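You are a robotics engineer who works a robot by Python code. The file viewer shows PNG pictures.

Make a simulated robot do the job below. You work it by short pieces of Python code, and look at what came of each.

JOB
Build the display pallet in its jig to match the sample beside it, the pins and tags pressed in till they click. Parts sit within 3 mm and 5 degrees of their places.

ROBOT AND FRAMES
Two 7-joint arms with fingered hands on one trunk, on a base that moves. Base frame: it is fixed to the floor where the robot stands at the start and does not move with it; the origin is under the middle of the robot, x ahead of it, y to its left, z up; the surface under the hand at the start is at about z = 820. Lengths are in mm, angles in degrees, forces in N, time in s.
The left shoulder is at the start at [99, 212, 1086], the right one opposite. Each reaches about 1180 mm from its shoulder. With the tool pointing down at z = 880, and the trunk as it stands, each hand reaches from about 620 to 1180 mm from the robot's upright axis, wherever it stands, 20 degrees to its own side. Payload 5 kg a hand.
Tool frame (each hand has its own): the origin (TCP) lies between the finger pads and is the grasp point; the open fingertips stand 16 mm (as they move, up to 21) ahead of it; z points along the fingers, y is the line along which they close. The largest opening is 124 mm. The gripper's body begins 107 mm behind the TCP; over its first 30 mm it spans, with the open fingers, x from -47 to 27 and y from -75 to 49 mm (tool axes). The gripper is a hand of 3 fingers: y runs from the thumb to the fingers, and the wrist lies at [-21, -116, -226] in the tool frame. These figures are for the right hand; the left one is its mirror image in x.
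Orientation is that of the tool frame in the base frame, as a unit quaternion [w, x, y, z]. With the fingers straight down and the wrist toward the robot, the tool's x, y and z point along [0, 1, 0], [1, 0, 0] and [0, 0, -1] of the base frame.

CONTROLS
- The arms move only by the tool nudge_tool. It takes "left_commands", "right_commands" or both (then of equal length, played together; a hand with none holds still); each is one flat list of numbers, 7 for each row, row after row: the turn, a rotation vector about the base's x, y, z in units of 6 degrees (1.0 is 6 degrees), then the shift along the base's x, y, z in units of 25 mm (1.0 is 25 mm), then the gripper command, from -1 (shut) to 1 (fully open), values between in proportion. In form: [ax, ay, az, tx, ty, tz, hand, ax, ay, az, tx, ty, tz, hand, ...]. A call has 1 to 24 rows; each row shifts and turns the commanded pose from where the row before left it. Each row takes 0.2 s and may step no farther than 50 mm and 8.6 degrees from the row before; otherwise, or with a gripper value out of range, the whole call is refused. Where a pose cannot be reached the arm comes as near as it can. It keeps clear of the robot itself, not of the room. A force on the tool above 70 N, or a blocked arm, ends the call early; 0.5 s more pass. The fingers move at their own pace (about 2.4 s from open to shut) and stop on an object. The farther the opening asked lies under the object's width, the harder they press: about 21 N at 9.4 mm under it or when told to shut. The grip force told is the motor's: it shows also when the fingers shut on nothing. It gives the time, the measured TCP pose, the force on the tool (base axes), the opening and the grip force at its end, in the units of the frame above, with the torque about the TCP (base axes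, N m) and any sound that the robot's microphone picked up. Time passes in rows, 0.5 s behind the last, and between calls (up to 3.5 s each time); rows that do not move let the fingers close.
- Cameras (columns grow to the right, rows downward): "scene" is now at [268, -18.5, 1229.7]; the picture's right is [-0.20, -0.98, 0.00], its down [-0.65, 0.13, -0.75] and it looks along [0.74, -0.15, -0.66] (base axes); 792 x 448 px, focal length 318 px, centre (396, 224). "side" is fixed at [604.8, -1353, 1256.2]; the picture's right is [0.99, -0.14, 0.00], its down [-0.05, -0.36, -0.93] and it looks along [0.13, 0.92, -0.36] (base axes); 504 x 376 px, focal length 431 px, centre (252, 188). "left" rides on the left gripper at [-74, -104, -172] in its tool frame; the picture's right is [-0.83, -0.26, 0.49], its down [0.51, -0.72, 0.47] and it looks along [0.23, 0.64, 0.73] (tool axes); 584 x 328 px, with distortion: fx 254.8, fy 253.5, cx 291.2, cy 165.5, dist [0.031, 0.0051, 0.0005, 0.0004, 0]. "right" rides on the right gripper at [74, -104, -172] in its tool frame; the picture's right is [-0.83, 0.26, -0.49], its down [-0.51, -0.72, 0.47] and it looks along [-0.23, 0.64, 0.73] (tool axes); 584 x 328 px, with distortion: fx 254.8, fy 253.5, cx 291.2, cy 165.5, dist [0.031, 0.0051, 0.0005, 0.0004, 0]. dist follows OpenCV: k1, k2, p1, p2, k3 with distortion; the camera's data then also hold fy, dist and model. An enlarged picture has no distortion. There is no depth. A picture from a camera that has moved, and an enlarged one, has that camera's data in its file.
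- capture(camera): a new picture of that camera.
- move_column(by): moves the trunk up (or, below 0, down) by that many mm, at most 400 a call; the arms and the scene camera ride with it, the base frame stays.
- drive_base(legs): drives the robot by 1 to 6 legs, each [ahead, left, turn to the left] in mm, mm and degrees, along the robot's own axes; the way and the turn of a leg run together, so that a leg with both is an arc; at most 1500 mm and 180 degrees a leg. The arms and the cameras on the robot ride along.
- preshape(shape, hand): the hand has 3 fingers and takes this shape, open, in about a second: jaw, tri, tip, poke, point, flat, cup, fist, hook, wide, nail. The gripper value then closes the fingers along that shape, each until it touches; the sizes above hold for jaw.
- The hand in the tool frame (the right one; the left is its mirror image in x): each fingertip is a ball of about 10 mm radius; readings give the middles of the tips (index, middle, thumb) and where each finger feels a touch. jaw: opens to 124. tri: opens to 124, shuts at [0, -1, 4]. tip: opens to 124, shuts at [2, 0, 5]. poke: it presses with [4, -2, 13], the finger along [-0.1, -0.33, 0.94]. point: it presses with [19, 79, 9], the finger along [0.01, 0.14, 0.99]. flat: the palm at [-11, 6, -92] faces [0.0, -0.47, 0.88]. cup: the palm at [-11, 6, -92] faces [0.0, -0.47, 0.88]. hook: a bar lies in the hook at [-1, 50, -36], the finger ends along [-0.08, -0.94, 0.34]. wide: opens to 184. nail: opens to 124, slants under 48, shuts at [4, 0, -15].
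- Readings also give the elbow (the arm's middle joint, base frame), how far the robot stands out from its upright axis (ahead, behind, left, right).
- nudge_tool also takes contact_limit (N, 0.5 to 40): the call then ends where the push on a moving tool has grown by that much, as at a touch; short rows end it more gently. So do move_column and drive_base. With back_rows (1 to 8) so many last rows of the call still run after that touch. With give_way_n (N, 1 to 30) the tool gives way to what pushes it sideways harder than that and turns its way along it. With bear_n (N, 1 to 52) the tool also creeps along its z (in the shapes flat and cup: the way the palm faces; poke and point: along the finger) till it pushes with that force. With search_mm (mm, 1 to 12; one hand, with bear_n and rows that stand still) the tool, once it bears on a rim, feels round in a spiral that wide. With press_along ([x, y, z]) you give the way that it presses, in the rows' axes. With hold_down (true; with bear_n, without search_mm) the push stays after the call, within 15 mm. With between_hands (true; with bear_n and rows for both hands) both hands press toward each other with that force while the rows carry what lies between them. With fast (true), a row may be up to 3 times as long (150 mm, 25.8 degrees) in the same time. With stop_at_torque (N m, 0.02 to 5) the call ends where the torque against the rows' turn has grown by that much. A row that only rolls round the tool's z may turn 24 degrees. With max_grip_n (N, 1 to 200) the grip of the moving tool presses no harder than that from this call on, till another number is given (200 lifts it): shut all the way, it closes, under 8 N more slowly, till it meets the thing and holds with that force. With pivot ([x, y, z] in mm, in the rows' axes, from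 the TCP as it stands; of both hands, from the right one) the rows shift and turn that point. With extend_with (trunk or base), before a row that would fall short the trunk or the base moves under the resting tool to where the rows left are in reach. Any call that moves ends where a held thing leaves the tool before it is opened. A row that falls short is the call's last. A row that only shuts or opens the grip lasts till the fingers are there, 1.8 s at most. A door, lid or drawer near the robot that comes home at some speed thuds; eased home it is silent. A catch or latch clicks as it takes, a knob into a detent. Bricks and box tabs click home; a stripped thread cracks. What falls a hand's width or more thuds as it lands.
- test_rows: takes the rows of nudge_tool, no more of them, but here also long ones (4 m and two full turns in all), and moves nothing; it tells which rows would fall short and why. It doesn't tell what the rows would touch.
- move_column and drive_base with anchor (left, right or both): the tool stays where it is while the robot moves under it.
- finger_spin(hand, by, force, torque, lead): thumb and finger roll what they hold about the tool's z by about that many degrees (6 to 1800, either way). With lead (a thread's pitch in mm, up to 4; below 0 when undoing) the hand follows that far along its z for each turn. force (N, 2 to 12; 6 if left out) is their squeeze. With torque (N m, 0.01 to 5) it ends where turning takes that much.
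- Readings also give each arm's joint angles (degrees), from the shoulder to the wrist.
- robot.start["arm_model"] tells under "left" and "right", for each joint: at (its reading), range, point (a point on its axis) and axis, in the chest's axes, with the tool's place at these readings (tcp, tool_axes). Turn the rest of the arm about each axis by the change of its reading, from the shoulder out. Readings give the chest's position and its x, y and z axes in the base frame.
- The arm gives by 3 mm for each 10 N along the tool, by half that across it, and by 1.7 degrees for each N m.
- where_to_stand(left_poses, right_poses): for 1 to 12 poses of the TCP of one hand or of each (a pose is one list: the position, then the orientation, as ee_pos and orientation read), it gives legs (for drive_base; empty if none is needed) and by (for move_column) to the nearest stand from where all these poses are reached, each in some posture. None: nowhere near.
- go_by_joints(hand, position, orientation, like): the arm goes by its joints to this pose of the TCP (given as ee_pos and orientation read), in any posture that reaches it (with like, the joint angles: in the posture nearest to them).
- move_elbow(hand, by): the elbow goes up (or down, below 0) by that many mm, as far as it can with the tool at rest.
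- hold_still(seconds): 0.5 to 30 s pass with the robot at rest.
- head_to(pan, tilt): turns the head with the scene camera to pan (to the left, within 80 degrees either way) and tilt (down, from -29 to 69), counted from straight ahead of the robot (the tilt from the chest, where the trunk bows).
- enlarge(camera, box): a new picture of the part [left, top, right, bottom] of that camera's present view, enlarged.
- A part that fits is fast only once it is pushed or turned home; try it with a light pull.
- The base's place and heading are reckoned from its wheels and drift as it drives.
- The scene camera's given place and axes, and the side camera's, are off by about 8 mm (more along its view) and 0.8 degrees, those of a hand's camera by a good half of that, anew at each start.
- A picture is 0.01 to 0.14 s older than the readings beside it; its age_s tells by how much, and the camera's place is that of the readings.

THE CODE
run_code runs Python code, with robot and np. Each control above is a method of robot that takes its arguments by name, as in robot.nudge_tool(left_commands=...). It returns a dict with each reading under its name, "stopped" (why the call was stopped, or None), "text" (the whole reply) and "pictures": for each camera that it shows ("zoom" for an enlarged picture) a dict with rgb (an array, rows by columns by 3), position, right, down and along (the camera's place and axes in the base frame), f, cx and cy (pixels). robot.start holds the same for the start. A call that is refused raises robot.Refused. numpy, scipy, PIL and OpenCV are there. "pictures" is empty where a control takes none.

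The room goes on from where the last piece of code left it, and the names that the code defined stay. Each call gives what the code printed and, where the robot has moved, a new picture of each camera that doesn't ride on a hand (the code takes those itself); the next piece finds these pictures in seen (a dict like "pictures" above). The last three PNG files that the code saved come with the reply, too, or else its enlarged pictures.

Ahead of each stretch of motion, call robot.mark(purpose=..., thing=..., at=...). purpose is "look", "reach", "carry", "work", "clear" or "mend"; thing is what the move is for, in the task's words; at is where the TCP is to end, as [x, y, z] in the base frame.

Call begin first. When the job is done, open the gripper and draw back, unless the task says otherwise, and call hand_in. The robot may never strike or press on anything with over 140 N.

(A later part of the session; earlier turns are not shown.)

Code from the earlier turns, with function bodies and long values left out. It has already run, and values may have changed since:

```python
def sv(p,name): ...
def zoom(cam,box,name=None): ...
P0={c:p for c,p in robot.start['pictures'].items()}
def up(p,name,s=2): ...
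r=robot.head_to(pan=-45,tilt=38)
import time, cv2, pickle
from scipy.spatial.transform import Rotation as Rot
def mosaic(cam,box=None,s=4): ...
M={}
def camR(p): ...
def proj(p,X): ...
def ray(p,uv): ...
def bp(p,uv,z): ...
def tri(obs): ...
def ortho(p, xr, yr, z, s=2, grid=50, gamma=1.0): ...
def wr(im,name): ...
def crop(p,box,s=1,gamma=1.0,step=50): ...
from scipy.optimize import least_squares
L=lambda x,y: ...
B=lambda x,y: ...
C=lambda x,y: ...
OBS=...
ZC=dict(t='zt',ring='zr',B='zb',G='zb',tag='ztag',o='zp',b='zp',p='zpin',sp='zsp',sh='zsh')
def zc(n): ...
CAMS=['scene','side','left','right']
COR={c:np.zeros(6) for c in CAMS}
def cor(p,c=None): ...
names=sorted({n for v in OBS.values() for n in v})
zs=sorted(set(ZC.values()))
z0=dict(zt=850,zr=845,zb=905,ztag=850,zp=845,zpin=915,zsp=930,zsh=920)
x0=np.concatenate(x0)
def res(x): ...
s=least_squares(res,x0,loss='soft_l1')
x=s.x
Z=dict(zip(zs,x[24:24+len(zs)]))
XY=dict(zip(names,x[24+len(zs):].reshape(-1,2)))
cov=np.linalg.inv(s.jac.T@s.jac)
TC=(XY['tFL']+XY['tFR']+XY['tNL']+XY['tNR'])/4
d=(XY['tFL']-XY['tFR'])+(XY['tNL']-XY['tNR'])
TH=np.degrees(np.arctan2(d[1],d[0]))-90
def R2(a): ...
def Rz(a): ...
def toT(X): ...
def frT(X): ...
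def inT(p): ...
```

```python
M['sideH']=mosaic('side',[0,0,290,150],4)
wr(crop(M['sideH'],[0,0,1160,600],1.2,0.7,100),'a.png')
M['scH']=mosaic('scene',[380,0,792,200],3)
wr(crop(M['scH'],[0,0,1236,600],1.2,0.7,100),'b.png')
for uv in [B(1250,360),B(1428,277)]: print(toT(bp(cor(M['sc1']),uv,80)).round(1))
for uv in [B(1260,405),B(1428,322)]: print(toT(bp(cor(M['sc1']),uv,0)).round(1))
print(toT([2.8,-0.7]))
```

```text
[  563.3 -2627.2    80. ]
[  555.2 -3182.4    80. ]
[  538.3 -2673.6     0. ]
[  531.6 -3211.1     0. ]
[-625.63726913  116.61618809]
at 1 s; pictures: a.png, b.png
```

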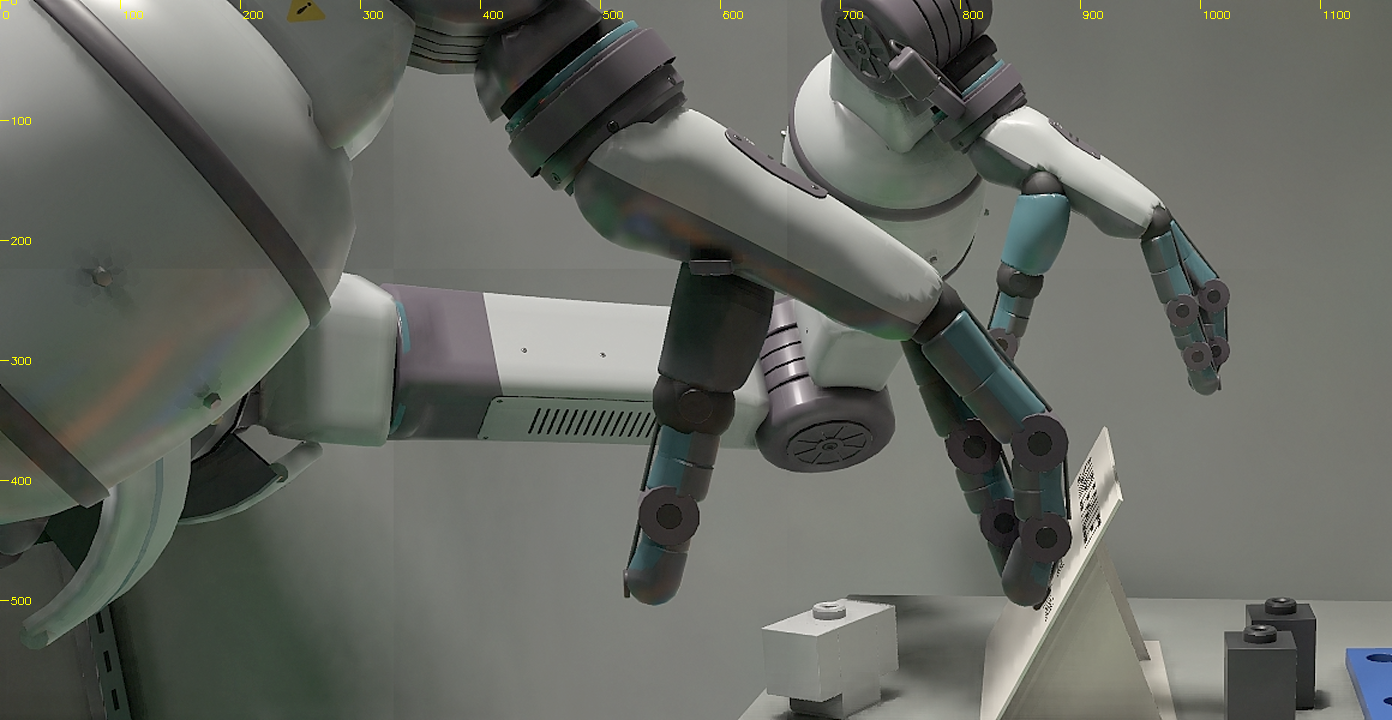

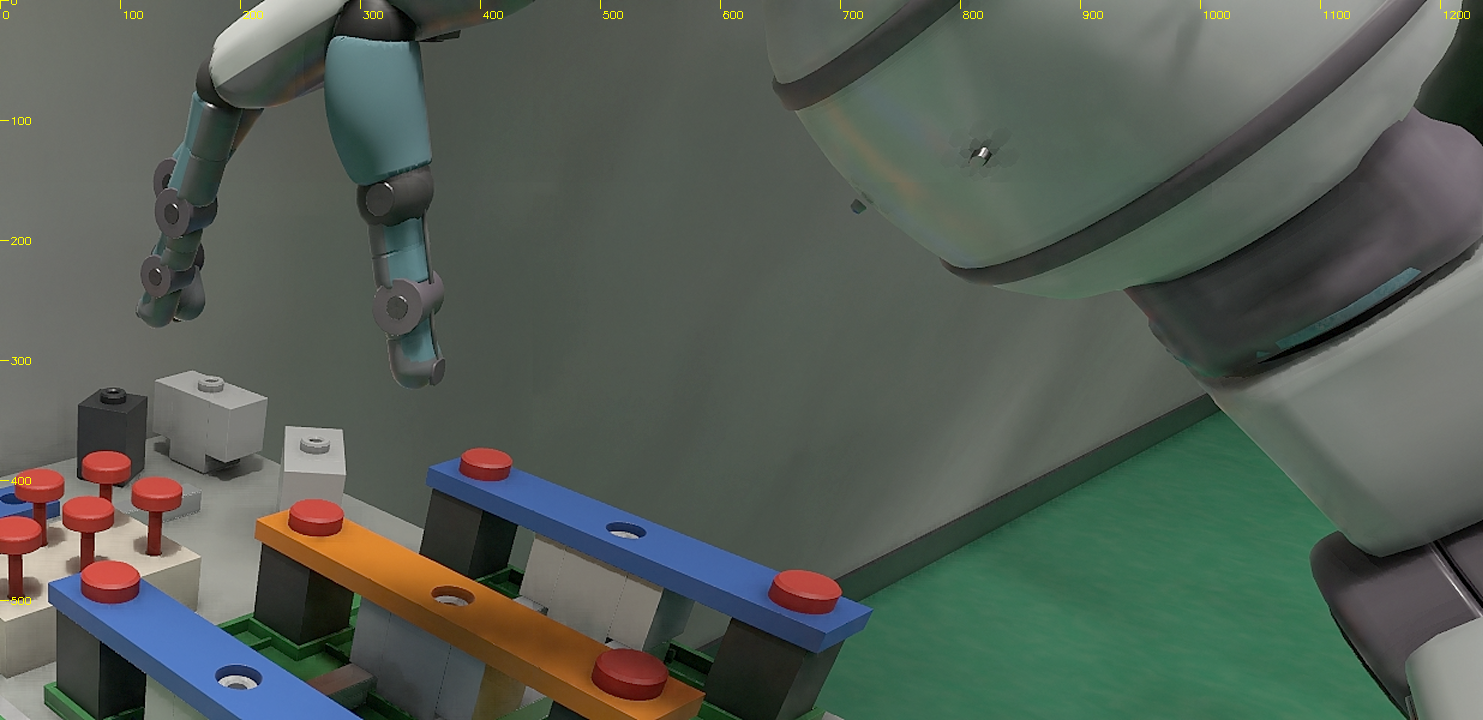

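```python
def vline(obs):
    A=[];b=[]
    for p,uv in obs:
        d=ray(p,uv)[:2];d/=np.linalg.norm(d);n=np.array([-d[1],d[0]]);A.append(n);b.append(n@p['position'][:2])
    return np.linalg.lstsq(np.array(A),np.array(b),rcond=None)[0]
print('corner',toT(vline([(cor(M['side0']),(1363,20)),(cor(M['sc0']),(160,112))])))
# sign corners
print('sign top right',toT(tri([(cor(M['sc0']),(322.5,143)),(cor(M['l0']),L(467,810)),(cor(M['sideH']),(1121/1.2,499/1.2))])[0]))
print('sign top left',toT(tri([(cor(M['sc0']),(114,156)),(cor(M['sideH']),(1106/1.2,428/1.2))])[0]))
for uv in [(146,284),(337,265)]: print('sign foot',toT(bp(cor(M['sc0']),uv,824)))
print('sign back foot',toT(bp(cor(M['l0']),L(556,874),825)))
AM=robot.start['arm_model']
def rotv(a,th):
    K=np.array([[0,-a[2],a[1]],[a[2],0,-a[0]],[-a[1],a[0],0]]);return np.eye(3)+np.sin(th)*K+(1-np.cos(th))*K@K
def orth(R): U,_,V=np.linalg.svd(R);return U@V
ARM={h:dict(at=np.array(AM[h]['at']),rng=np.array(AM[h]['range']),pt=np.array(AM[h]['point']),ax=np.array([np.array(a)/np.linalg.norm(a) for a in AM[h]['axis']]),tcp=np.array(AM[h]['tcp']),Rt=orth(np.array(AM[h]['tool_axes']).T)) for h in AM}
def fk(h,q,chest):
    a=ARM[h];R=chest[1].copy();t=chest[0].copy();pts=[];axs=[]
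    for i in range(7):
        pts.append(R@a['pt'][i]+t);axs.append(R@a['ax'][i])
        Ri=rotv(a['ax'][i],np.radians(q[i]-a['at'][i]))
        t=t+R@(a['pt'][i]-Ri@a['pt'][i]);R=R@Ri
    return R@a['tcp']+t,R@a['Rt'],np.array(pts),np.array(axs)
def chest_of(r): return (np.array(r['chest position'],float),orth(np.array(r['chest axes'],float).T))
CH=chest_of(robot.start)
for h in ARM:
    p,R,pts,axs=fk(h,ARM[h]['at'],CH);print(h,p.round(1),R.round(2).tolist(),pts.round(0).tolist())
def ik(h,p,R,q0,chest,it=60,margin=2,pull=0.0):
    a=ARM[h];q=np.array(q0,float);lo=a['rng'][:,0]+margin;hi=a['rng'][:,1]-margin
    for k in range(it):
        pp,RR,pts,axs=fk(h,q,chest)
        e=np.r_[p-pp,200*Rot.from_matrix(R@RR.T).as_rotvec()]
        if np.abs(e).max()<0.1 and pull==0: break
        J=np.r_[np.cross(axs,pp-pts).T,200*axs.T]
        n=np.linalg.norm(e); e=e*min(1,100/max(n,1e-9))
        act=np.ones(7,bool)
        for _ in range(3):
            Ja=J*act
            dq=Ja.T@np.linalg.solve(Ja@Ja.T+100*np.eye(6),e)
            if pull:
                g=-((q-(lo+hi)/2)/((hi-lo)/2))**5*pull*act
                dq+=(np.eye(7)-np.linalg.pinv(Ja)@Ja)@g
            bad=((q<=lo+1e-6)&(dq<0))|((q>=hi-1e-6)&(dq>0))
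            if not (bad&act).any(): break
            act&=~bad
        q=np.clip(q+np.degrees(dq),lo,hi)
    pp,RR,pts,axs=fk(h,q,chest)
    err=np.linalg.norm(np.r_[p-pp,200*Rot.from_matrix(R@RR.T).as_rotvec()])
    return q,err,pts
RD=np.array([[0,1,0],[1,0,0],[0,0,-1.]]).T
def Rdown(yaw): return Rz(yaw)@RD
def quat(R): x,y,z,w=Rot.from_matrix(R).as_quat(); return [float(w),float(x),float(y),float(z)]
def q2R(q): return Rot.from_quat([q[1],q[2],q[3],q[0]]).as_matrix()
def pose(T,yaw): return [float(v) for v in frT(T)]+quat(Rdown(yaw+TH))
w=robot.where_to_stand(right_poses=[pose([-120,-169,900],0),pose([-120,0,900],0),pose([424,-608,880],0),pose([448,-514,880],30),pose([0,-169,910],90),pose([0,0,910],90),pose([428,-275,838],0),pose([-38,0,845],0),pose([0,-85,850],0)],
  left_poses=[pose([-120,169,900],0),pose([198,404,880],0),pose([-131,368,880],-45),pose([454,191,838],0),pose([0,169,910],-90),pose([0,0,910],-90),pose([0,85,850],0),pose([0,169,900],0)])
print(w)
```

```text
corner [515.81156395 803.58005576]
sign top right [ 93.6134767  266.04626474 999.14921393]
sign top left [ 54.85276201 563.47234486 998.85373884]
sign foot [-41.67934227 552.17628218 824.        ]
sign foot [ -5.49405719 251.70686847 824.        ]
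sign back foot [132.91117599 271.8608209  825.        ]
left [ 730.6   60.8 1070.2] [[0.0, 1.0, -0.0], [1.0, -0.0, -0.0], [-0.0, -0.0, -1.0]] [[99.0, 127.0, 1085.0], [99.0, 211.0, 1085.0], [222.0, 280.0, 1059.0], [527.0, 417.0, 1019.0], [579.0, 315.0, 1109.0], [615.0, 82.0, 1296.0], [648.0, 82.0, 1252.0]]
right [ 574.5 -539.7 1079.2] [[-0.0, 1.0, 0.0], [1.0, 0.0, -0.0], [-0.0, 0.0, -1.0]] [[99.0, -129.0, 1085.0], [99.0, -212.0, 1085.0], [96.0, -355.0, 1068.0], [120.0, -690.0, 1050.0], [237.0, -672.0, 1135.0], [458.0, -561.0, 1305.0], [492.0, -561.0, 1261.0]]
{'stopped': None, 'text': 'legs: [[150.0, -525.0, 0.0]]\nby: 200.0', 'legs': [[150.0, -525.0, 0.0]], 'by': 200.0, 'pictures': {}}
at 1 s; pictures: scene, side
```

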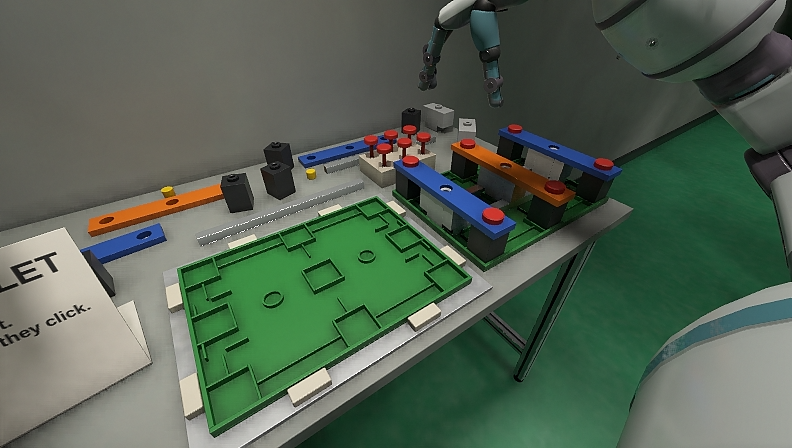

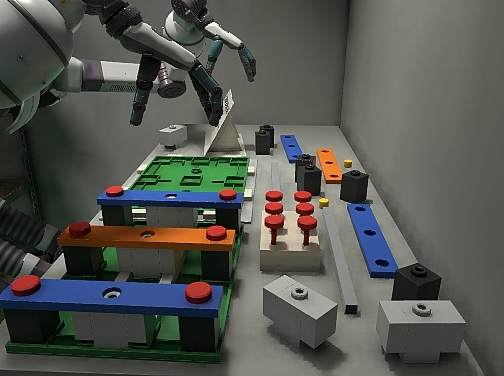

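```python
def chestT(u,v,hd=0,dz=0,tilt=36.2,dx=80):
    Rb=Rz(hd);return (np.array([u,v,0])+Rb@np.array([dx,0,1096.9+dz]),Rb@Rot.from_euler('y',tilt,degrees=True).as_matrix())
SEED={'right':[ARM['right']['at'],[80,40,20,90,-20,-90,0],[60,70,60,90,20,-90,-30]],'left':[ARM['left']['at'],[27,83,-44,116,-85,-90,-21],[80,40,-20,90,20,-90,0]]}
def reach(h,T,yaw,ch,R=None):
    best=None
    for s in SEED[h]:
        q,e,pts=ik(h,np.array(T,float),Rdown(yaw) if R is None else R,s,ch,it=40)
        if best is None or e<best[1]: best=(q,e,pts)
        if e<0.5: break
    return best
TASK={'right':dict(rail2=([352,-335,836],0),railN=([-38,0,846],0),tag2=([347,-122,836],0),G2=([262,-580,880],45),G2b=([262,-580,880],-45),G3=([424,-608,880],90),G3b=([424,-608,880],0),B6=([448,-514,880],30),B6b=([448,-514,880],-60),blue2=([428,-275,836],0),
  NR=([-120,-169,920],0),NM=([-120,0,920],0),NL=([-120,169,920],0),NR90=([-120,-169,920],90),NM90=([-120,0,920],90),NL90=([-120,169,920],90),cR90=([0,-169,910],90),cM90=([0,0,910],90),cL90=([0,169,910],90),pin=([285,-387,912],0)),
 'left':dict(tag1=([454,191,836],0),tag1b=([454,191,836],-60),tag1c=([454,191,836],-90),B1=([198,404,880],0),B1b=([198,404,880],-90),G1=([-131,368,880],-45),G1b=([-131,368,880],45),blue1=([287,365,836],5),orange=([397,187,836],0),NL=([-120,169,900],0),NL90=([-120,169,900],-90),NM=([-120,0,900],0),NM90=([-120,0,900],-90),cL=([0,169,900],0),cL90=([0,169,910],-90),cM90=([0,0,910],-90))}
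def report(ch):
    s=''
    for h in TASK:
        s+=h+': '
        for n,(T,y) in TASK[h].items():
            q,e,pts=reach(h,T,y,ch)
            if e>0.5: s+='%s(%d) '%(n,e)
    return s
t0=time.time()
for args in [(-625.6,116.6,10.7,0),(-625.6,116.6,10.7,150),(-625,-100,0,0),(-625,-100,0,100),(-625,-100,0,200),(-560,-200,0,200),(-560,-100,0,200),(-500,-100,0,250)]:
    print(args,report(chestT(*args)))
print(time.time()-t0)
```

```text
(-625.6, 116.6, 10.7, 0) right: railN(17) G3(262) G3b(89) B6(237) B6b(8) NR(50) NM(62) NL(15) left: tag1b(96) tag1c(116) G1b(14) 
(-625.6, 116.6, 10.7, 150) right: G3(250) G3b(214) B6(220) B6b(18) NR(50) NM(64) NL(13) left: tag1(11) tag1b(52) tag1c(171) 
(-625, -100, 0, 0) right: railN(19) G3(243) B6(6) NR(28) NM(61) NL(69) left: tag1b(99) tag1c(106) G1b(8) NL(39) NM(37) 
(-625, -100, 0, 100) right: G3(93) B6(12) NR(33) NM(15) NL(27) left: tag1b(230) tag1c(97) G1b(3) NL(40) NM(38) 
(-625, -100, 0, 200) right: G3(102) B6(19) B6b(1) NR(17) left: tag1b(89) tag1c(137) NL(20) NM(18) 
(-560, -200, 0, 200) right: G3(66) NR(16) NL(9) left: tag1b(49) tag1c(374) NL(27) NM(70) 
(-560, -100, 0, 200) right: G3(60) NR(56) left: tag1b(2) tag1c(107) G1b(14) NL(59) NM(59) 
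(-500, -100, 0, 250) right: G3(33) NR(70) NR90(5) left: tag1c(18) G1b(20) NL(71) NM(73) cL(3) 
12.050558090209961
at 1 s; pictures: none, as the robot has not moved
```

```python
def brot(a,th):
    K=np.array([[0,-a[2],a[1]],[a[2],0,-a[0]],[-a[1],a[0],0]]);return np.eye(3)+np.sin(th)[:,None,None]*K+(1-np.cos(th))[:,None,None]*(K@K)
def bfk(h,Q,chest):
    a=ARM[h];N=len(Q);R=np.repeat(chest[1][None],N,0);t=np.repeat(chest[0][None],N,0);pts=np.zeros((N,7,3));axs=np.zeros((N,7,3))
    for i in range(7):
        pts[:,i]=R@a['pt'][i]+t;axs[:,i]=R@a['ax'][i]
        Ri=brot(a['ax'][i],np.radians(Q[:,i]-a['at'][i]))
        t=t+np.einsum('nij,nj->ni',R,a['pt'][i]-Ri@a['pt'][i]);R=R@Ri
    return R@a['tcp']+t,R@a['Rt'],pts,axs
def bik(h,P,RR,Q,chest,it=60,margin=3):
    a=ARM[h];lo=a['rng'][:,0]+margin;hi=a['rng'][:,1]-margin;Q=np.clip(Q,lo,hi)
    for k in range(it+1):
        p,R,pts,axs=bfk(h,Q,chest)
        e=np.c_[P-p,200*Rot.from_matrix(RR@R.transpose(0,2,1)).as_rotvec()]
        n=np.linalg.norm(e,axis=1)
        if k==it: break
        e*=np.minimum(1,120/np.maximum(n,1e-9))[:,None]
        J=np.concatenate([np.cross(axs,p[:,None]-pts),200*axs],2).transpose(0,2,1)
        act=np.ones(Q.shape)
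        lam=(50+n**2*0.5).clip(0,8000)
        for _ in range(2):
            Ja=J*act[:,None]
            dq=np.einsum('nji,nj->ni',Ja,np.linalg.solve(Ja@Ja.transpose(0,2,1)+lam[:,None,None]*np.eye(6),e[...,None])[...,0])
            act=act*~(((Q<=lo+1e-6)&(dq<0))|((Q>=hi-1e-6)&(dq>0)))
        Q=np.clip(Q+np.degrees(dq),lo,hi)
    return Q,n,pts
rng=np.random.default_rng(0)
def seeds(h,n):
    S=np.c_[rng.uniform(20,140,n),rng.uniform(0,100,n),rng.uniform(-30,110,n),rng.uniform(30,130,n),rng.uniform(-120,120,n),rng.uniform(-110,-20,n),rng.uniform(-120,120,n)]
    if h=='left': S*=np.array([1,1,-1,1,-1,1,-1])
    return S
def report(ch,TASK=TASK,n=16,detail=False):
    s=''
    for h in TASK:
        s+='\n   '+h+': '
        nm=list(TASK[h]);P=np.repeat([TASK[h][k][0] for k in nm],n,0).astype(float)
        RR=np.repeat([Rdown(TASK[h][k][1]) if np.isscalar(TASK[h][k][1]) else TASK[h][k][1] for k in nm],n,0)
        Q,e,pts=bik(h,P,RR,seeds(h,len(P)),ch,it=45)
        for i,k in enumerate(nm):
            ee=e[i*n:(i+1)*n]
            if ee.min()>1: s+='%s(%d) '%(k,ee.min())
            if detail and ee.min()<=1:
                ok=np.where(ee<=1)[0]+i*n; j=ok[np.argmax(pts[ok,3,2])]
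                s+='\n      %s %s elbow z %d..%d'%(k,Q[j].round(0),pts[ok,3,2].min(),pts[ok,3,2].max())
    return s
t0=time.time()
for args in [(-625.6,116.6,10.7,0),(-625.6,116.6,10.7,150),(-625,-100,0,0),(-625,-100,0,100),(-625,-100,0,200),(-560,-200,0,200),(-560,-100,0,200),(-500,-100,0,250)]:
    print(args,report(chestT(*args)))
print(time.time()-t0)
print(report(chestT(-625,-100,0,0),detail=True))
```

```text
(-625.6, 116.6, 10.7, 0) 
   right: railN(22) G3(135) G3b(33) B6(46) B6b(6) NR(54) NM(67) NL(20) 
   left: tag1b(40) tag1c(77) G1b(19) NL(4) 
(-625.6, 116.6, 10.7, 150) 
   right: G3(140) G3b(40) B6(52) B6b(12) NR(54) NM(69) NL(18) 
   left: tag1(8) tag1b(51) tag1c(87) G1b(5) 
(-625, -100, 0, 0) 
   right: G3(84) B6(4) NR(33) 
   left: tag1b(24) tag1c(62) G1b(13) NL(44) NM(42) 
(-625, -100, 0, 100) 
   right: G3(85) B6(7) NR(37) 
   left: tag1b(30) tag1c(66) G1b(8) NL(44) NM(43) 
(-625, -100, 0, 200) 
   right: G3(93) B6(16) B6b(1) NR(22) 
   left: tag1b(42) tag1c(78) NL(25) NM(24) 
(-560, -200, 0, 200) 
   right: G3(36) NR(21) 
   left: tag1b(18) tag1c(54) NL(32) NM(75) 
(-560, -100, 0, 200) 
   right: G3(56) NR(61) 
   left: tag1b(3) tag1c(39) G1b(19) NL(64) NM(64) 
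(-500, -100, 0, 250) 
   right: G3(30) NR(75) NR90(10) 
   left: tag1c(12) G1b(26) NL(77) NM(78) NM90(4) cL(9) 
4.442454814910889

   right: 
      rail2 [153. -20. 144.  77.  86.  32. 120.] elbow z 816..1267
      railN [ 107.   20.  -75.  127.   42. -112.   90.] elbow z 944..945
      tag2 [104.  17. -55.  74.  35. -82.  42.] elbow z 825..930
      G2 [-32. 125.  54.  66. 138. -53. -52.] elbow z 876..1178
      G2b [157. -13. 135.  86.  60.  24. 169.] elbow z 809..1304G3(84) 
      G3b [143.  11. 144.  37.  59.  45. 135.] elbow z 984..1190B6(4) 
      B6b [119.  19. -55.  30.  25. -84.  65.] elbow z 1012..1050
      blue2 [112.  23. -61.  57.  48. -69.  30.] elbow z 883..987NR(33) 
      NM [ 167.   13. -113.  135. -104.   72.  -56.] elbow z 1089..1383
      NL [ 138.   -2.  -90.  116. -113.  102.  -64.] elbow z 1097..1182
      NR90 [ 89.  43. -37. 133.  95. -90. -12.] elbow z 777..889
      NM90 [101.  26. -55. 127.  83. -85.   2.] elbow z 775..916
      NL90 [  90.   -4.  -49.  113.   62. -102.    0.] elbow z 783..825
      cR90 [ -8. 144.  36. 115. -22.  34. 115.] elbow z 792..1353
      cM90 [ 162.   23. -127.  110.  -37.   29.  140.] elbow z 787..1329
      cL90 [108.   7. -62.  97.  78. -80.  -7.] elbow z 799..948
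      pin [ -15.  144.   33.   89.  -86.   34. -130.] elbow z 818..1313
   left: 
      tag1 [ 126.   29.  -94.   47. -101.   52. -157.] elbow z 923..1082tag1b(25) tag1c(62) 
      B1 [132.  71. -95.  93.  77. -56.  26.] elbow z 806..1101
      B1b [ -31.  131.   44.   54.  157.  -82. -101.] elbow z 966..1188
      G1 [ 31. 144. -38. 126.  28.  29.  64.] elbow z 759..1454G1b(13) 
      blue1 [ 136.   58. -108.   81.   76.  -49.   35.] elbow z 802..1123
      orange [ -44.  144.   68.   65.  -97.   47. -144.] elbow z 858..1139NL(44) 
      NL90 [ 20. 144.  -6. 129.   6.  39.  70.] elbow z 791..1443NM(42) 
      NM90 [ -9. 127.  43. 133. -51.  36. 141.] elbow z 844..1284
      cL [  15.  141.    8.  135. -120.   31.  -86.] elbow z 805..1424
      cL90 [ 162.   66. -128.  111.  134.  -60.  -62.] elbow z 825..1196
      cM90 [ -4. 144.  30. 115. -15.  34. 106.] elbow z 795..1369
at 1 s; pictures: none, as the robot has not moved
```

```python
ST=dict(r)
def rowsto(p0,R0,p1,R1,g,n=1):
    rv=Rot.from_matrix(R1@R0.T).as_rotvec(degrees=True)/n; d=(np.array(p1)-p0)/n
    return [float(v) for v in [*(rv/6),*(d/25),g]]*n
p0=np.array(ST['right_ee_pos']);R0=q2R(ST['right_orientation'])
a=rowsto(p0,R0,frT([228,10,950]),Rdown(TH),1)+rowsto(frT([228,10,950]),Rdown(TH),frT([228,10,836]),Rdown(TH),1)+rowsto(frT([228,10,836]),Rdown(TH),frT([-38,0,846]),Rdown(TH),1)
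t=robot.test_rows(right_commands=a);print(t)
a=rowsto(p0,R0,frT([424,-608,880]),Rdown(TH),1)
t=robot.test_rows(right_commands=a);print(t['text'])
a=rowsto(p0,R0,frT([-120,0,900]),Rdown(TH),1)
t=robot.test_rows(right_commands=a);print(t['text'])
```

```text
{'stopped': None, 'text': 'right hand would fall short: row 3 (row 3: joint 4 at its end (1 is at the shoulder); short by 17.0 mm and 0.0 degrees; the last pose is in reach with the trunk moved by 50.0 mm; with extend_with the robot looks for a place from which the rows are in reach)\nright fingertips at the last pose, as now bent (base frame): [[630.0, -229.0, 842.0], [626.0, -254.0, 841.0], [487.0, -211.0, 844.0]]', 'right hand would fall short': 'row 3 (row 3: joint 4 at its end (1 is at the shoulder); short by 17.0 mm and 0.0 degrees; the last pose is in reach with the trunk moved by 50.0 mm; with extend_with the robot looks for a place from which the rows are in reach)', 'right fingertips at the last pose, as now bent (base frame)': [[630.0, -229.0, 842.0], [626.0, -254.0, 841.0], [487.0, -211.0, 844.0]], 'pictures': {}}
right hand would fall short: row 1 (row 1: the arm is stretched; short by 58.0 mm and 1.0 degrees; no clear posture reaches the last pose from here; it does with the base 200.0 mm ahead and 0.0 to the left; with extend_with the robot looks for a place from which the rows are in reach)
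right fingertips at the last pose, as now bent (base frame): [[970.0, -913.0, 876.0], [966.0, -937.0, 875.0], [828.0, -895.0, 878.0]]
right hand would fall short: row 1 (row 1: joint 4 at its end (1 is at the shoulder); short by 159.0 mm and 5.0 degrees; the last pose is in reach with the trunk moved by 250.0 mm; with extend_with the robot looks for a place from which the rows are in reach)
right fingertips at the last pose, as now bent (base frame): [[549.0, -214.0, 896.0], [545.0, -239.0, 895.0], [407.0, -196.0, 898.0]]
at 1 s; pictures: scene, side
```

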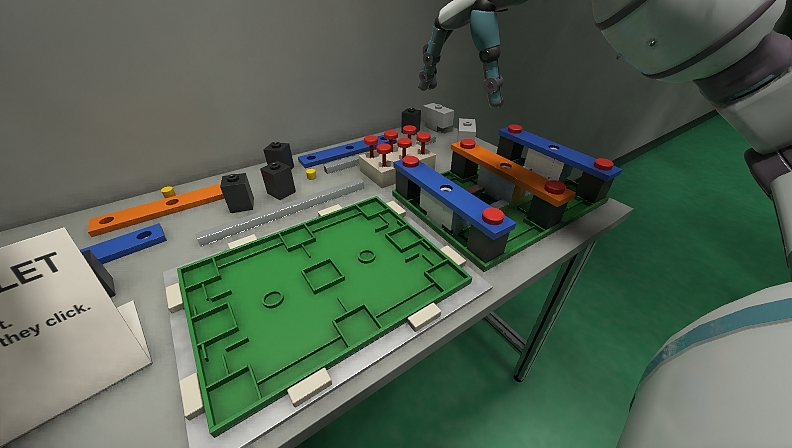

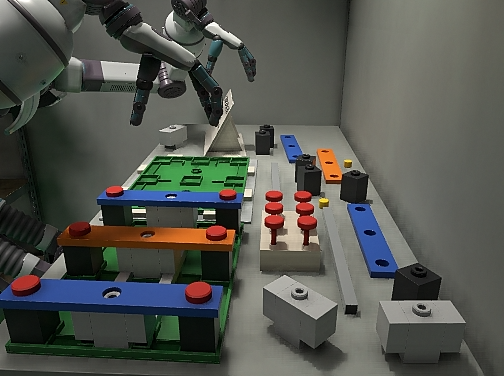

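```python
robot.mark(purpose="reach",thing="tag",at=[float(v) for v in frT([347,-122,950])])
r=robot.move_column(by=200,anchor='both');print(r['text']);ST=dict(r)
```

```text
time: 5.1
left_ee_pos: [731.6, 62.2, 1071.2]
left_orientation: [0.0, 0.707, 0.707, 0.0]
left_wrist_force: [0.6, -0.7, -0.2]
left_torque: [-0.01, 0.01, -0.01]
left_gripper_width: 123.7
left_gripper_force: 0.0
left_shape: jaw
left_fingertips: [[-9.0, 71.4, 4.5], [15.2, 71.5, 4.9], [-0.4, -70.9, 2.0]]
left_joint angles: [88.5, 34.2, -58.0, 112.8, 42.2, -97.4, 60.6]
left_elbow: [443.0, 452.3, 1126.1]
right_ee_pos: [574.5, -539.1, 1079.8]
right_orientation: [0.0, 0.707, 0.707, 0.0]
right_wrist_force: [-0.8, -0.7, 0.6]
right_torque: [-0.01, 0.0, 0.02]
right_gripper_width: 123.8
right_gripper_force: 0.1
right_shape: jaw
right_fingertips: [[9.2, 69.9, 4.1], [-16.1, 71.7, 4.9], [-0.2, -72.2, 1.3]]
right_joint angles: [13.0, 69.7, 27.9, 119.0, 67.6, -79.1, 18.6]
right_elbow: [64.9, -664.7, 1129.5]
trunk travel left (down, up): [-475.0, 88.0]
robot x, y, heading: [2.8, -0.7, 0.0]
stands out: [827.0, 260.0, 546.0, 752.0]
chest position: [41.8, 0.7, 1292.0]
chest axes: [[0.9202, 0.0, -0.3915], [0.0, 1.0, 0.0], [0.3915, 0.0, 0.9202]]
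head pan, tilt: [-45.1, 38.1]
at 5 s; pictures: scene, side
```

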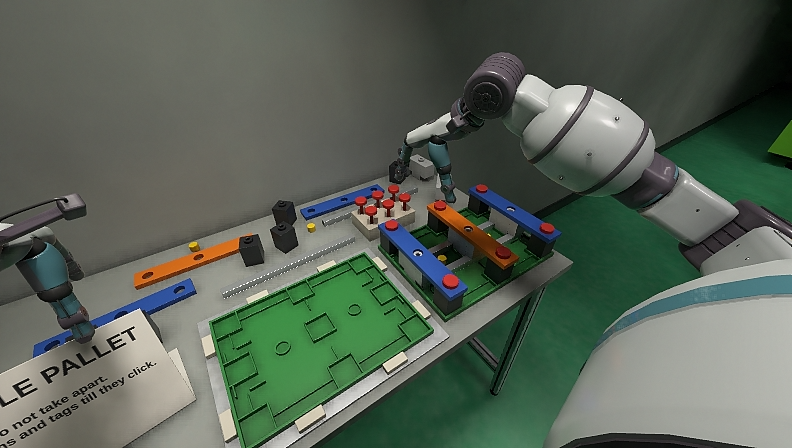

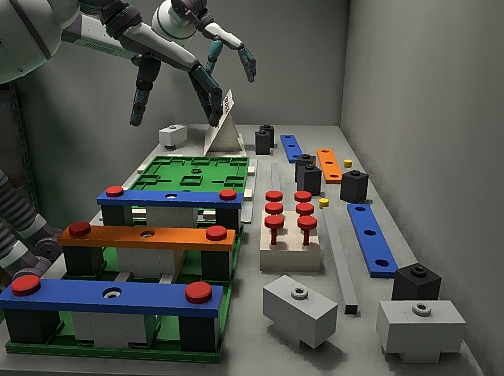

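```python
M['sc2']=mosaic('scene',[20,140,590,448],4)
zoom('scene',[400,190,560,300],'a.png')
def chest2(u,v,hd=0,k=1):
    return chestT(u,v,hd,dz=195*k,tilt=36.2-13.15*k,dx=80-41*k)
for args in [(-625.6,116.6,10.7),(-560,-100,0),(-560,-200,0),(-500,-100,0),(-500,-200,0),(-500,-300,0),(-500,0,0),(-450,-150,0),(-500,-150,-15)]:
    print(args,report(chest2(*args)))
```

```text
(-625.6, 116.6, 10.7) 
   right: G2(20) G3(162) G3b(66) B6(77) B6b(41) NR(24) NM(34) 
   left: tag1(42) tag1b(84) tag1c(118) orange(2) 
(-560, -100, 0) 
   right: G3(78) NR(39) 
   left: tag1b(25) tag1c(61) NL(42) NM(41) 
(-560, -200, 0) 
   right: G3(56) NR(2) 
   left: tag1b(42) tag1c(76) NL(13) NM(50) 
(-500, -100, 0) 
   right: G3(46) NR(73) NR90(2) 
   left: tag1c(25) G1b(31) NL(77) NM(77) cL(3) 
(-500, -200, 0) 
   right: G3(21) NR(31) 
   left: tag1b(6) tag1c(41) NL(42) NM(88) 
(-500, -300, 0) 
   right: G3(6) NL(38) 
   left: tag1b(28) tag1c(62) NM(68) 
(-500, 0, 0) 
   right: G3(72) NR(94) NM(45) 
   left: tag1c(16) G1b(66) NL(89) NM(39) cL(9) 
(-450, -150, 0) 
   right: G3(4) NR(75) NR90(27) 
   left: tag1c(5) G1b(27) NL(83) NM(117) NM90(23) cL(24) 
(-500, -150, -15) 
   right: G3(62) NR(21) NL(9) 
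   left: tag1c(6) G1b(16) NL(75) NM(121) NM90(22) cL(18)
at 5 s; pictures: a.png
```

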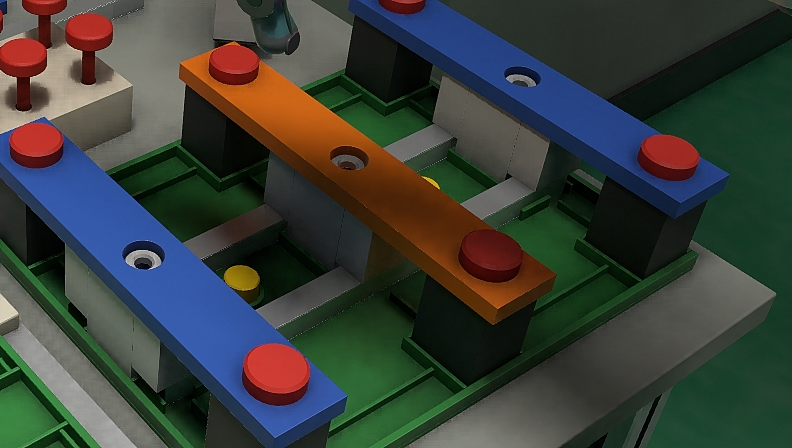

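```python
lib=r'''
import numpy as np, cv2
from scipy.spatial.transform import Rotation as Rot
from scipy.ndimage import map_coordinates
DIM=dict(zt=823.,ph=24.5,pw=3.,pu=120.,pv=169.5,hr=10.,ho=12.,ow=5.,ri=12.5,ro=15.5,rh=7.,bw=46.,bh=70.,sr=10.5,sh=6.,hr_=5.8,tl=97.,tw=18.,
 pl=290.,pwid=48.,pth=12.,phr=12.5,rl=370.,rw=18.,rhh=17.,tr=11.,th=18.,hdr=18.,hdh=12.,shr=5.,shl=55.,gd=50.5,kl=180.,kw=110.,kh=45.)
def box(x0,x1,y0,y1,z0,z1,e='all'): return ('b',np.array([x0,y0,z0],float),np.array([x1,y1,z1],float),e)
def cyl(x,y,r,z0,z1,e='all'): return ('c',np.array([x,y,z0],float),np.array([r,r,z1-z0],float),e)
def circ(x,y,r,z): return ('o',np.array([x,y,z],float),np.array([r,r,0.]),'top')
def prims(t,D):
    if t=='block':
        w=D['bw']/2;return [box(-w,w,-w,w,0,D['bh']),cyl(0,0,D['sr'],D['bh'],D['bh']+D['sh'],'side')]
    if t=='tee':
        w=D['bw']/2;l=D['tl']/2;return [box(-l,l,-w,w,D['tw'],D['bh']),box(-w,w,-w,w,0,D['tw'],'notop'),cyl(0,0,D['sr'],D['bh'],D['bh']+D['sh'],'side')]
    if t=='plank':
        l=D['pl']/2;w=D['pwid']/2;return [box(-l,l,-w,w,0,D['pth'])]+[circ(k*D['pu'],0,D['phr'],D['pth']) for k in(-1,0,1)]
    if t=='rail':
        l=D['rl']/2;w=D['rw']/2;return [box(-w,w,-l,l,0,D['rhh'])]
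    if t=='tag': return [cyl(0,0,D['tr'],0,D['th'])]
    if t=='pin': return [cyl(0,0,D['hdr'],0,D['hdh'],'bev'),cyl(0,0,D['shr'],-D['shl'],0,'side')]
    if t=='holder': return [box(-D['kw']/2,D['kw']/2,-D['kl']/2,D['kl']/2,0,D['kh'])]
    if t=='tray':
        p=D['ph'];w=D['pw'];U=D['pu']+p;V=D['pv']+p;o=D['ow'];ho=D['ho'];h=D['hr']
        L=[box(U,U+o,-V-o,V+o,0,ho,'y'),box(-U-o,-U,-V-o,V+o,0,ho,'y'),box(-U,U,V,V+o,0,ho,'x'),box(-U,U,-V-o,-V,0,ho,'x')]
        for i in(-1,0,1):
            for j in(-1,0,1):
                x=i*D['pu'];y=j*D['pv']
                if i<1:L.append(box(x+p,x+p+w,y-p,y+p,0,h,'y'))
                if i>-1:L.append(box(x-p-w,x-p,y-p,y+p,0,h,'y'))
                if j<1:L.append(box(x-p,x+p,y+p,y+p+w,0,h,'x'))
                if j>-1:L.append(box(x-p,x+p,y-p-w,y-p,0,h,'x'))
        for j in(-1,1):
            y=j*D['pv']/2;L+=[circ(0,y,D['ri'],D['rh']),circ(0,y,D['ro'],D['rh'])]
            for i in(-1,1): L.append(box(i*D['gd']-1.5,i*D['gd']+1.5,j*150-13,j*150+13,0,h,'y'))
        return L
    if t=='sign': return [box(0,120,0,300,0,100,'none'),box(70,100,0,300,0,176,'none')]
NS=dict(block=1,tee=1,plank=1,rail=1,tag=1,pin=1,holder=1,tray=1)
D0=dict(DIM)
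def samples(t,D,camloc):
    P=[];T=[]
    for pr,p0 in zip(prims(t,D),prims(t,D0)):
        k,a,b,e=pr
        if e=='none':continue
        if k=='b':
            ln=p0[2]-p0[1]
            for ax in range(3):
                if e=='x' and ax!=0 or e=='y' and ax!=1: continue
                n=int(np.clip(ln[ax]/4,3,40));s=(np.arange(n)+.5)/n; s=0.5+(s-0.5)*max(0.5,1-4/ln[ax])
                o1,o2=[i for i in range(3) if i!=ax]
                for c1 in(a,b):
                    for c2 in(a,b):
                        if e=='notop' and ax!=2 and c2 is b: continue
                        q=np.zeros((n,3));q[:,ax]=a[ax]+s*(b[ax]-a[ax]);q[:,o1]=c1[o1];q[:,o2]=c2[o2];P.append(q);tt=np.zeros((n,3));tt[:,ax]=1;T.append(tt)
        else:
            r=b[0];n=int(np.clip(p0[2][0]*2.4,16,40));th=np.arange(n)*2*np.pi/n
            zs=[a[2]+b[2]] if k=='o' else ([a[2],a[2]+b[2]] if e=='all' else [])
            for z in zs:
                P.append(np.c_[a[0]+r*np.cos(th),a[1]+r*np.sin(th),np.full(n,z)]);T.append(np.c_[-np.sin(th),np.cos(th),np.zeros(n)])
            if k=='c':
                d=camloc[:2]-a[:2];L=np.linalg.norm(d);a0=np.arctan2(d[1],d[0]);da=np.arccos(min(1,r/max(L,r)))
                m=int(np.clip(p0[2][2]/2.5,3,16));s=(np.arange(m)+1)/(m+1)
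                for an in(a0-da,a0+da):
                    P.append(np.c_[np.full(m,a[0]+r*np.cos(an)),np.full(m,a[1]+r*np.sin(an)),a[2]+s*b[2]]);T.append(np.tile([0,0,1.],(m,1)))
                if e=='bev':
                    for z,an in((a[2]+0.3,a0+np.linspace(-1.4,1.4,20)),(a[2]+b[2]-0.8,a0+np.pi+np.linspace(-1.4,1.4,20))):
                        P.append(np.c_[a[0]+r*np.cos(an),a[1]+r*np.sin(an),np.full(20,z)]);T.append(np.c_[-np.sin(an),np.cos(an),np.zeros(20)])
    if not P: return np.zeros((0,3)),np.zeros((0,3))
    return np.concatenate(P),np.concatenate(T)
def poseR(p): return Rot.from_euler('ZYX',[p[3],p[5],p[4]],degrees=True).as_matrix()
def occl(t,D,p,C,X):
    R=poseR(p);c=(C-p[:3])@R;x=(X-p[:3])@R;d=x-c;L=np.linalg.norm(d,axis=1);tm=1-0.8/L;hit=np.zeros(len(X),bool)
    d=np.where(np.abs(d)<1e-9,1e-9,d)
    for k,a,b,e in prims(t,D):
        if k=='b':
            t1=(a+0.1-c)/d;t2=(b-0.1-c)/d;lo=np.minimum(t1,t2).max(1);hi=np.maximum(t1,t2).min(1)
        elif k=='c':
            oc=c[:2]-a[:2];A=(d[:,:2]**2).sum(1);Bq=d[:,:2]@oc;Cq=oc@oc-(b[0]-0.1)**2;ds=Bq*Bq-A*Cq;s=np.sqrt(np.maximum(ds,0))
            z1=(a[2]+0.1-c[2])/d[:,2];z2=(a[2]+b[2]-0.1-c[2])/d[:,2]
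            lo=np.maximum((-Bq-s)/A,np.minimum(z1,z2));hi=np.where(ds>0,np.minimum((-Bq+s)/A,np.maximum(z1,z2)),-1)
        else: continue
        hit|=(lo<hi)&(lo<tm)&(hi>0)
    return hit
def capsule_hit(C,X,caps):
    hit=np.zeros(len(X),bool);d=X-C
    for a,b,r in caps:
        for s in np.linspace(0,1,max(2,int(np.linalg.norm(b-a)/(0.5*r))+1)):
            q=a+s*(b-a)-C;t=np.clip((d@q)/(d*d).sum(1),0,1);hit|=np.linalg.norm(q-t[:,None]*d,axis=1)<r
    return hit
'''
open('lib.py','w').write(lib);exec(lib)
def W(n): return toT(XY[n])
OBJ={}
def add(n,t,u,v,z,yaw): OBJ[n]=dict(t=t,p=np.array([u,v,z,yaw,0,0],float),on=(z==823))
add('tray','tray',0,0,831.5,0.3)
for n,y in dict(B1=-2,B2=-2,B3=-20,B4=17,B5=45,B6=-30).items(): add(n,'block',*W(n),823,y)
add('G1','tee',*W('G1'),823,55);add('G2','tee',*W('G2'),823,-45);add('G3','tee',*W('G3'),823,3)
add('blue1','plank',*W('b1M'),823,95);add('orange','plank',*W('oM'),823,90);add('blue2','plank',*W('b2M'),823,89.4)
add('rail1','rail',227,-20,823,0);add('rail2','rail',350,-340,823,0)
add('tag1','tag',*W('tag1'),823,0);add('tag2','tag',*W('tag2'),823,0)
for n in['pNL','pNM','pNR','pFL','pFM','pFR']: add(n,'pin',*W(n),905,0)
add('holder','holder',255,-327,823,0)
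add('sign','sign',-5,252,823,7)
for k in '123':
    a=W('sp%sF'%k);b=W('sp%sN'%k);add('sP'+k,'plank',*(a+b)/2,898,-1)
    add('sF'+k,'block',*a,828,-1);add('sN'+k,'block',*b,828,-1);add('sG'+k,'tee',*(a+b)/2,828,-1)
    add('spF'+k,'pin',*a,910,0);add('spN'+k,'pin',*b,910,0)
STAND={0:np.zeros(3)}
for k in M: M[k].setdefault('stand',0);M[k].setdefault('d',np.zeros(6))
def wcam(v,c=None,st=None,d=None):
    c=COR[v['cam']] if c is None else c; st=STAND[v['stand']] if st is None else st; d=v['d'] if d is None else d
    q=inT(cor({k:v[k] for k in v if k in('position','right','down','along','f','fy','cx','cy','dist','rgb')},c+d))
    R=Rz(st[2]);q['position']=R@q['position']+[st[0],st[1],0]
    for k in('right','down','along'):q[k]=R@q[k]
    return q
def objs_of(v): 
    o=dict(OBJ);o.update(v.get('objs',{}));return {k:x for k,x in o.items() if x is not None}
def vis_samples(v,names=None):
    cam=wcam(v);C=cam['position'];O=objs_of(v);out={}
    H,Wd=v['rgb'].shape[:2]
    for n,o in O.items():
        if names is not None and n not in names: continue
        R=poseR(o['p']);P,T=samples(o['t'],DIM,(C-o['p'][:3])@R)
        if not len(P):continue
        X=P@R.T+o['p'][:3];uv=proj(cam,X)
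        ok=((X-C)@cam['along']>50)&(uv[:,0]>8)&(uv[:,0]<Wd-8)&(uv[:,1]>8)&(uv[:,1]<H-8)
        idx=np.where(ok)[0]
        if len(idx)<3: continue
        hit=np.zeros(len(idx),bool)
        for m,oo in O.items(): hit|=occl(oo['t'],DIM,oo['p'],C,X[idx])
        if v.get('caps'): hit|=capsule_hit(C,X[idx],v['caps'])
        idx=idx[~hit]
        if 'mask' in v and len(idx): idx=idx[v['mask'][uv[idx,1].astype(int),uv[idx,0].astype(int)]==0]
        if len(idx)<3: continue
        t=proj(cam,X[idx]+0.5*T[idx]@R.T)-uv[idx];t/=np.maximum(np.linalg.norm(t,axis=1),1e-9)[:,None]
        out[n]=dict(idx=idx,uv=uv[idx],t=t,n=np.c_[-t[:,1],t[:,0]],scale=cam['f']/((X[idx]-C)@cam['along']))
    return out
def overlay(v,box=None,s=1,names=None,gamma=0.7):
    H,Wd=v['rgb'].shape[:2];box=box or [0,0,Wd,H];box=[int(max(0,box[0])),int(max(0,box[1])),int(min(Wd,box[2])),int(min(H,box[3]))]
    im=crop(v,box,s,gamma,100).copy()
    for n,S in vis_samples(v,names).items():
        for p in S['uv']: cv2.circle(im,(int(round((p[0]-box[0])*s*8-4)),int(round((p[1]-box[1])*s*8-4))),9,(255,0,255),-1,cv2.LINE_AA,3)
    return im
wr(overlay(M['side0'],[400,0,1950,1064],1),'a.png');wr(overlay(M['sc2'],[600,100,2280,1240],0.9),'b.png');wr(overlay(M['sc0'],[100,100,400,400],4),'c.png')
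```

```text
at 5 s; pictures: a.png, b.png, c.png
```

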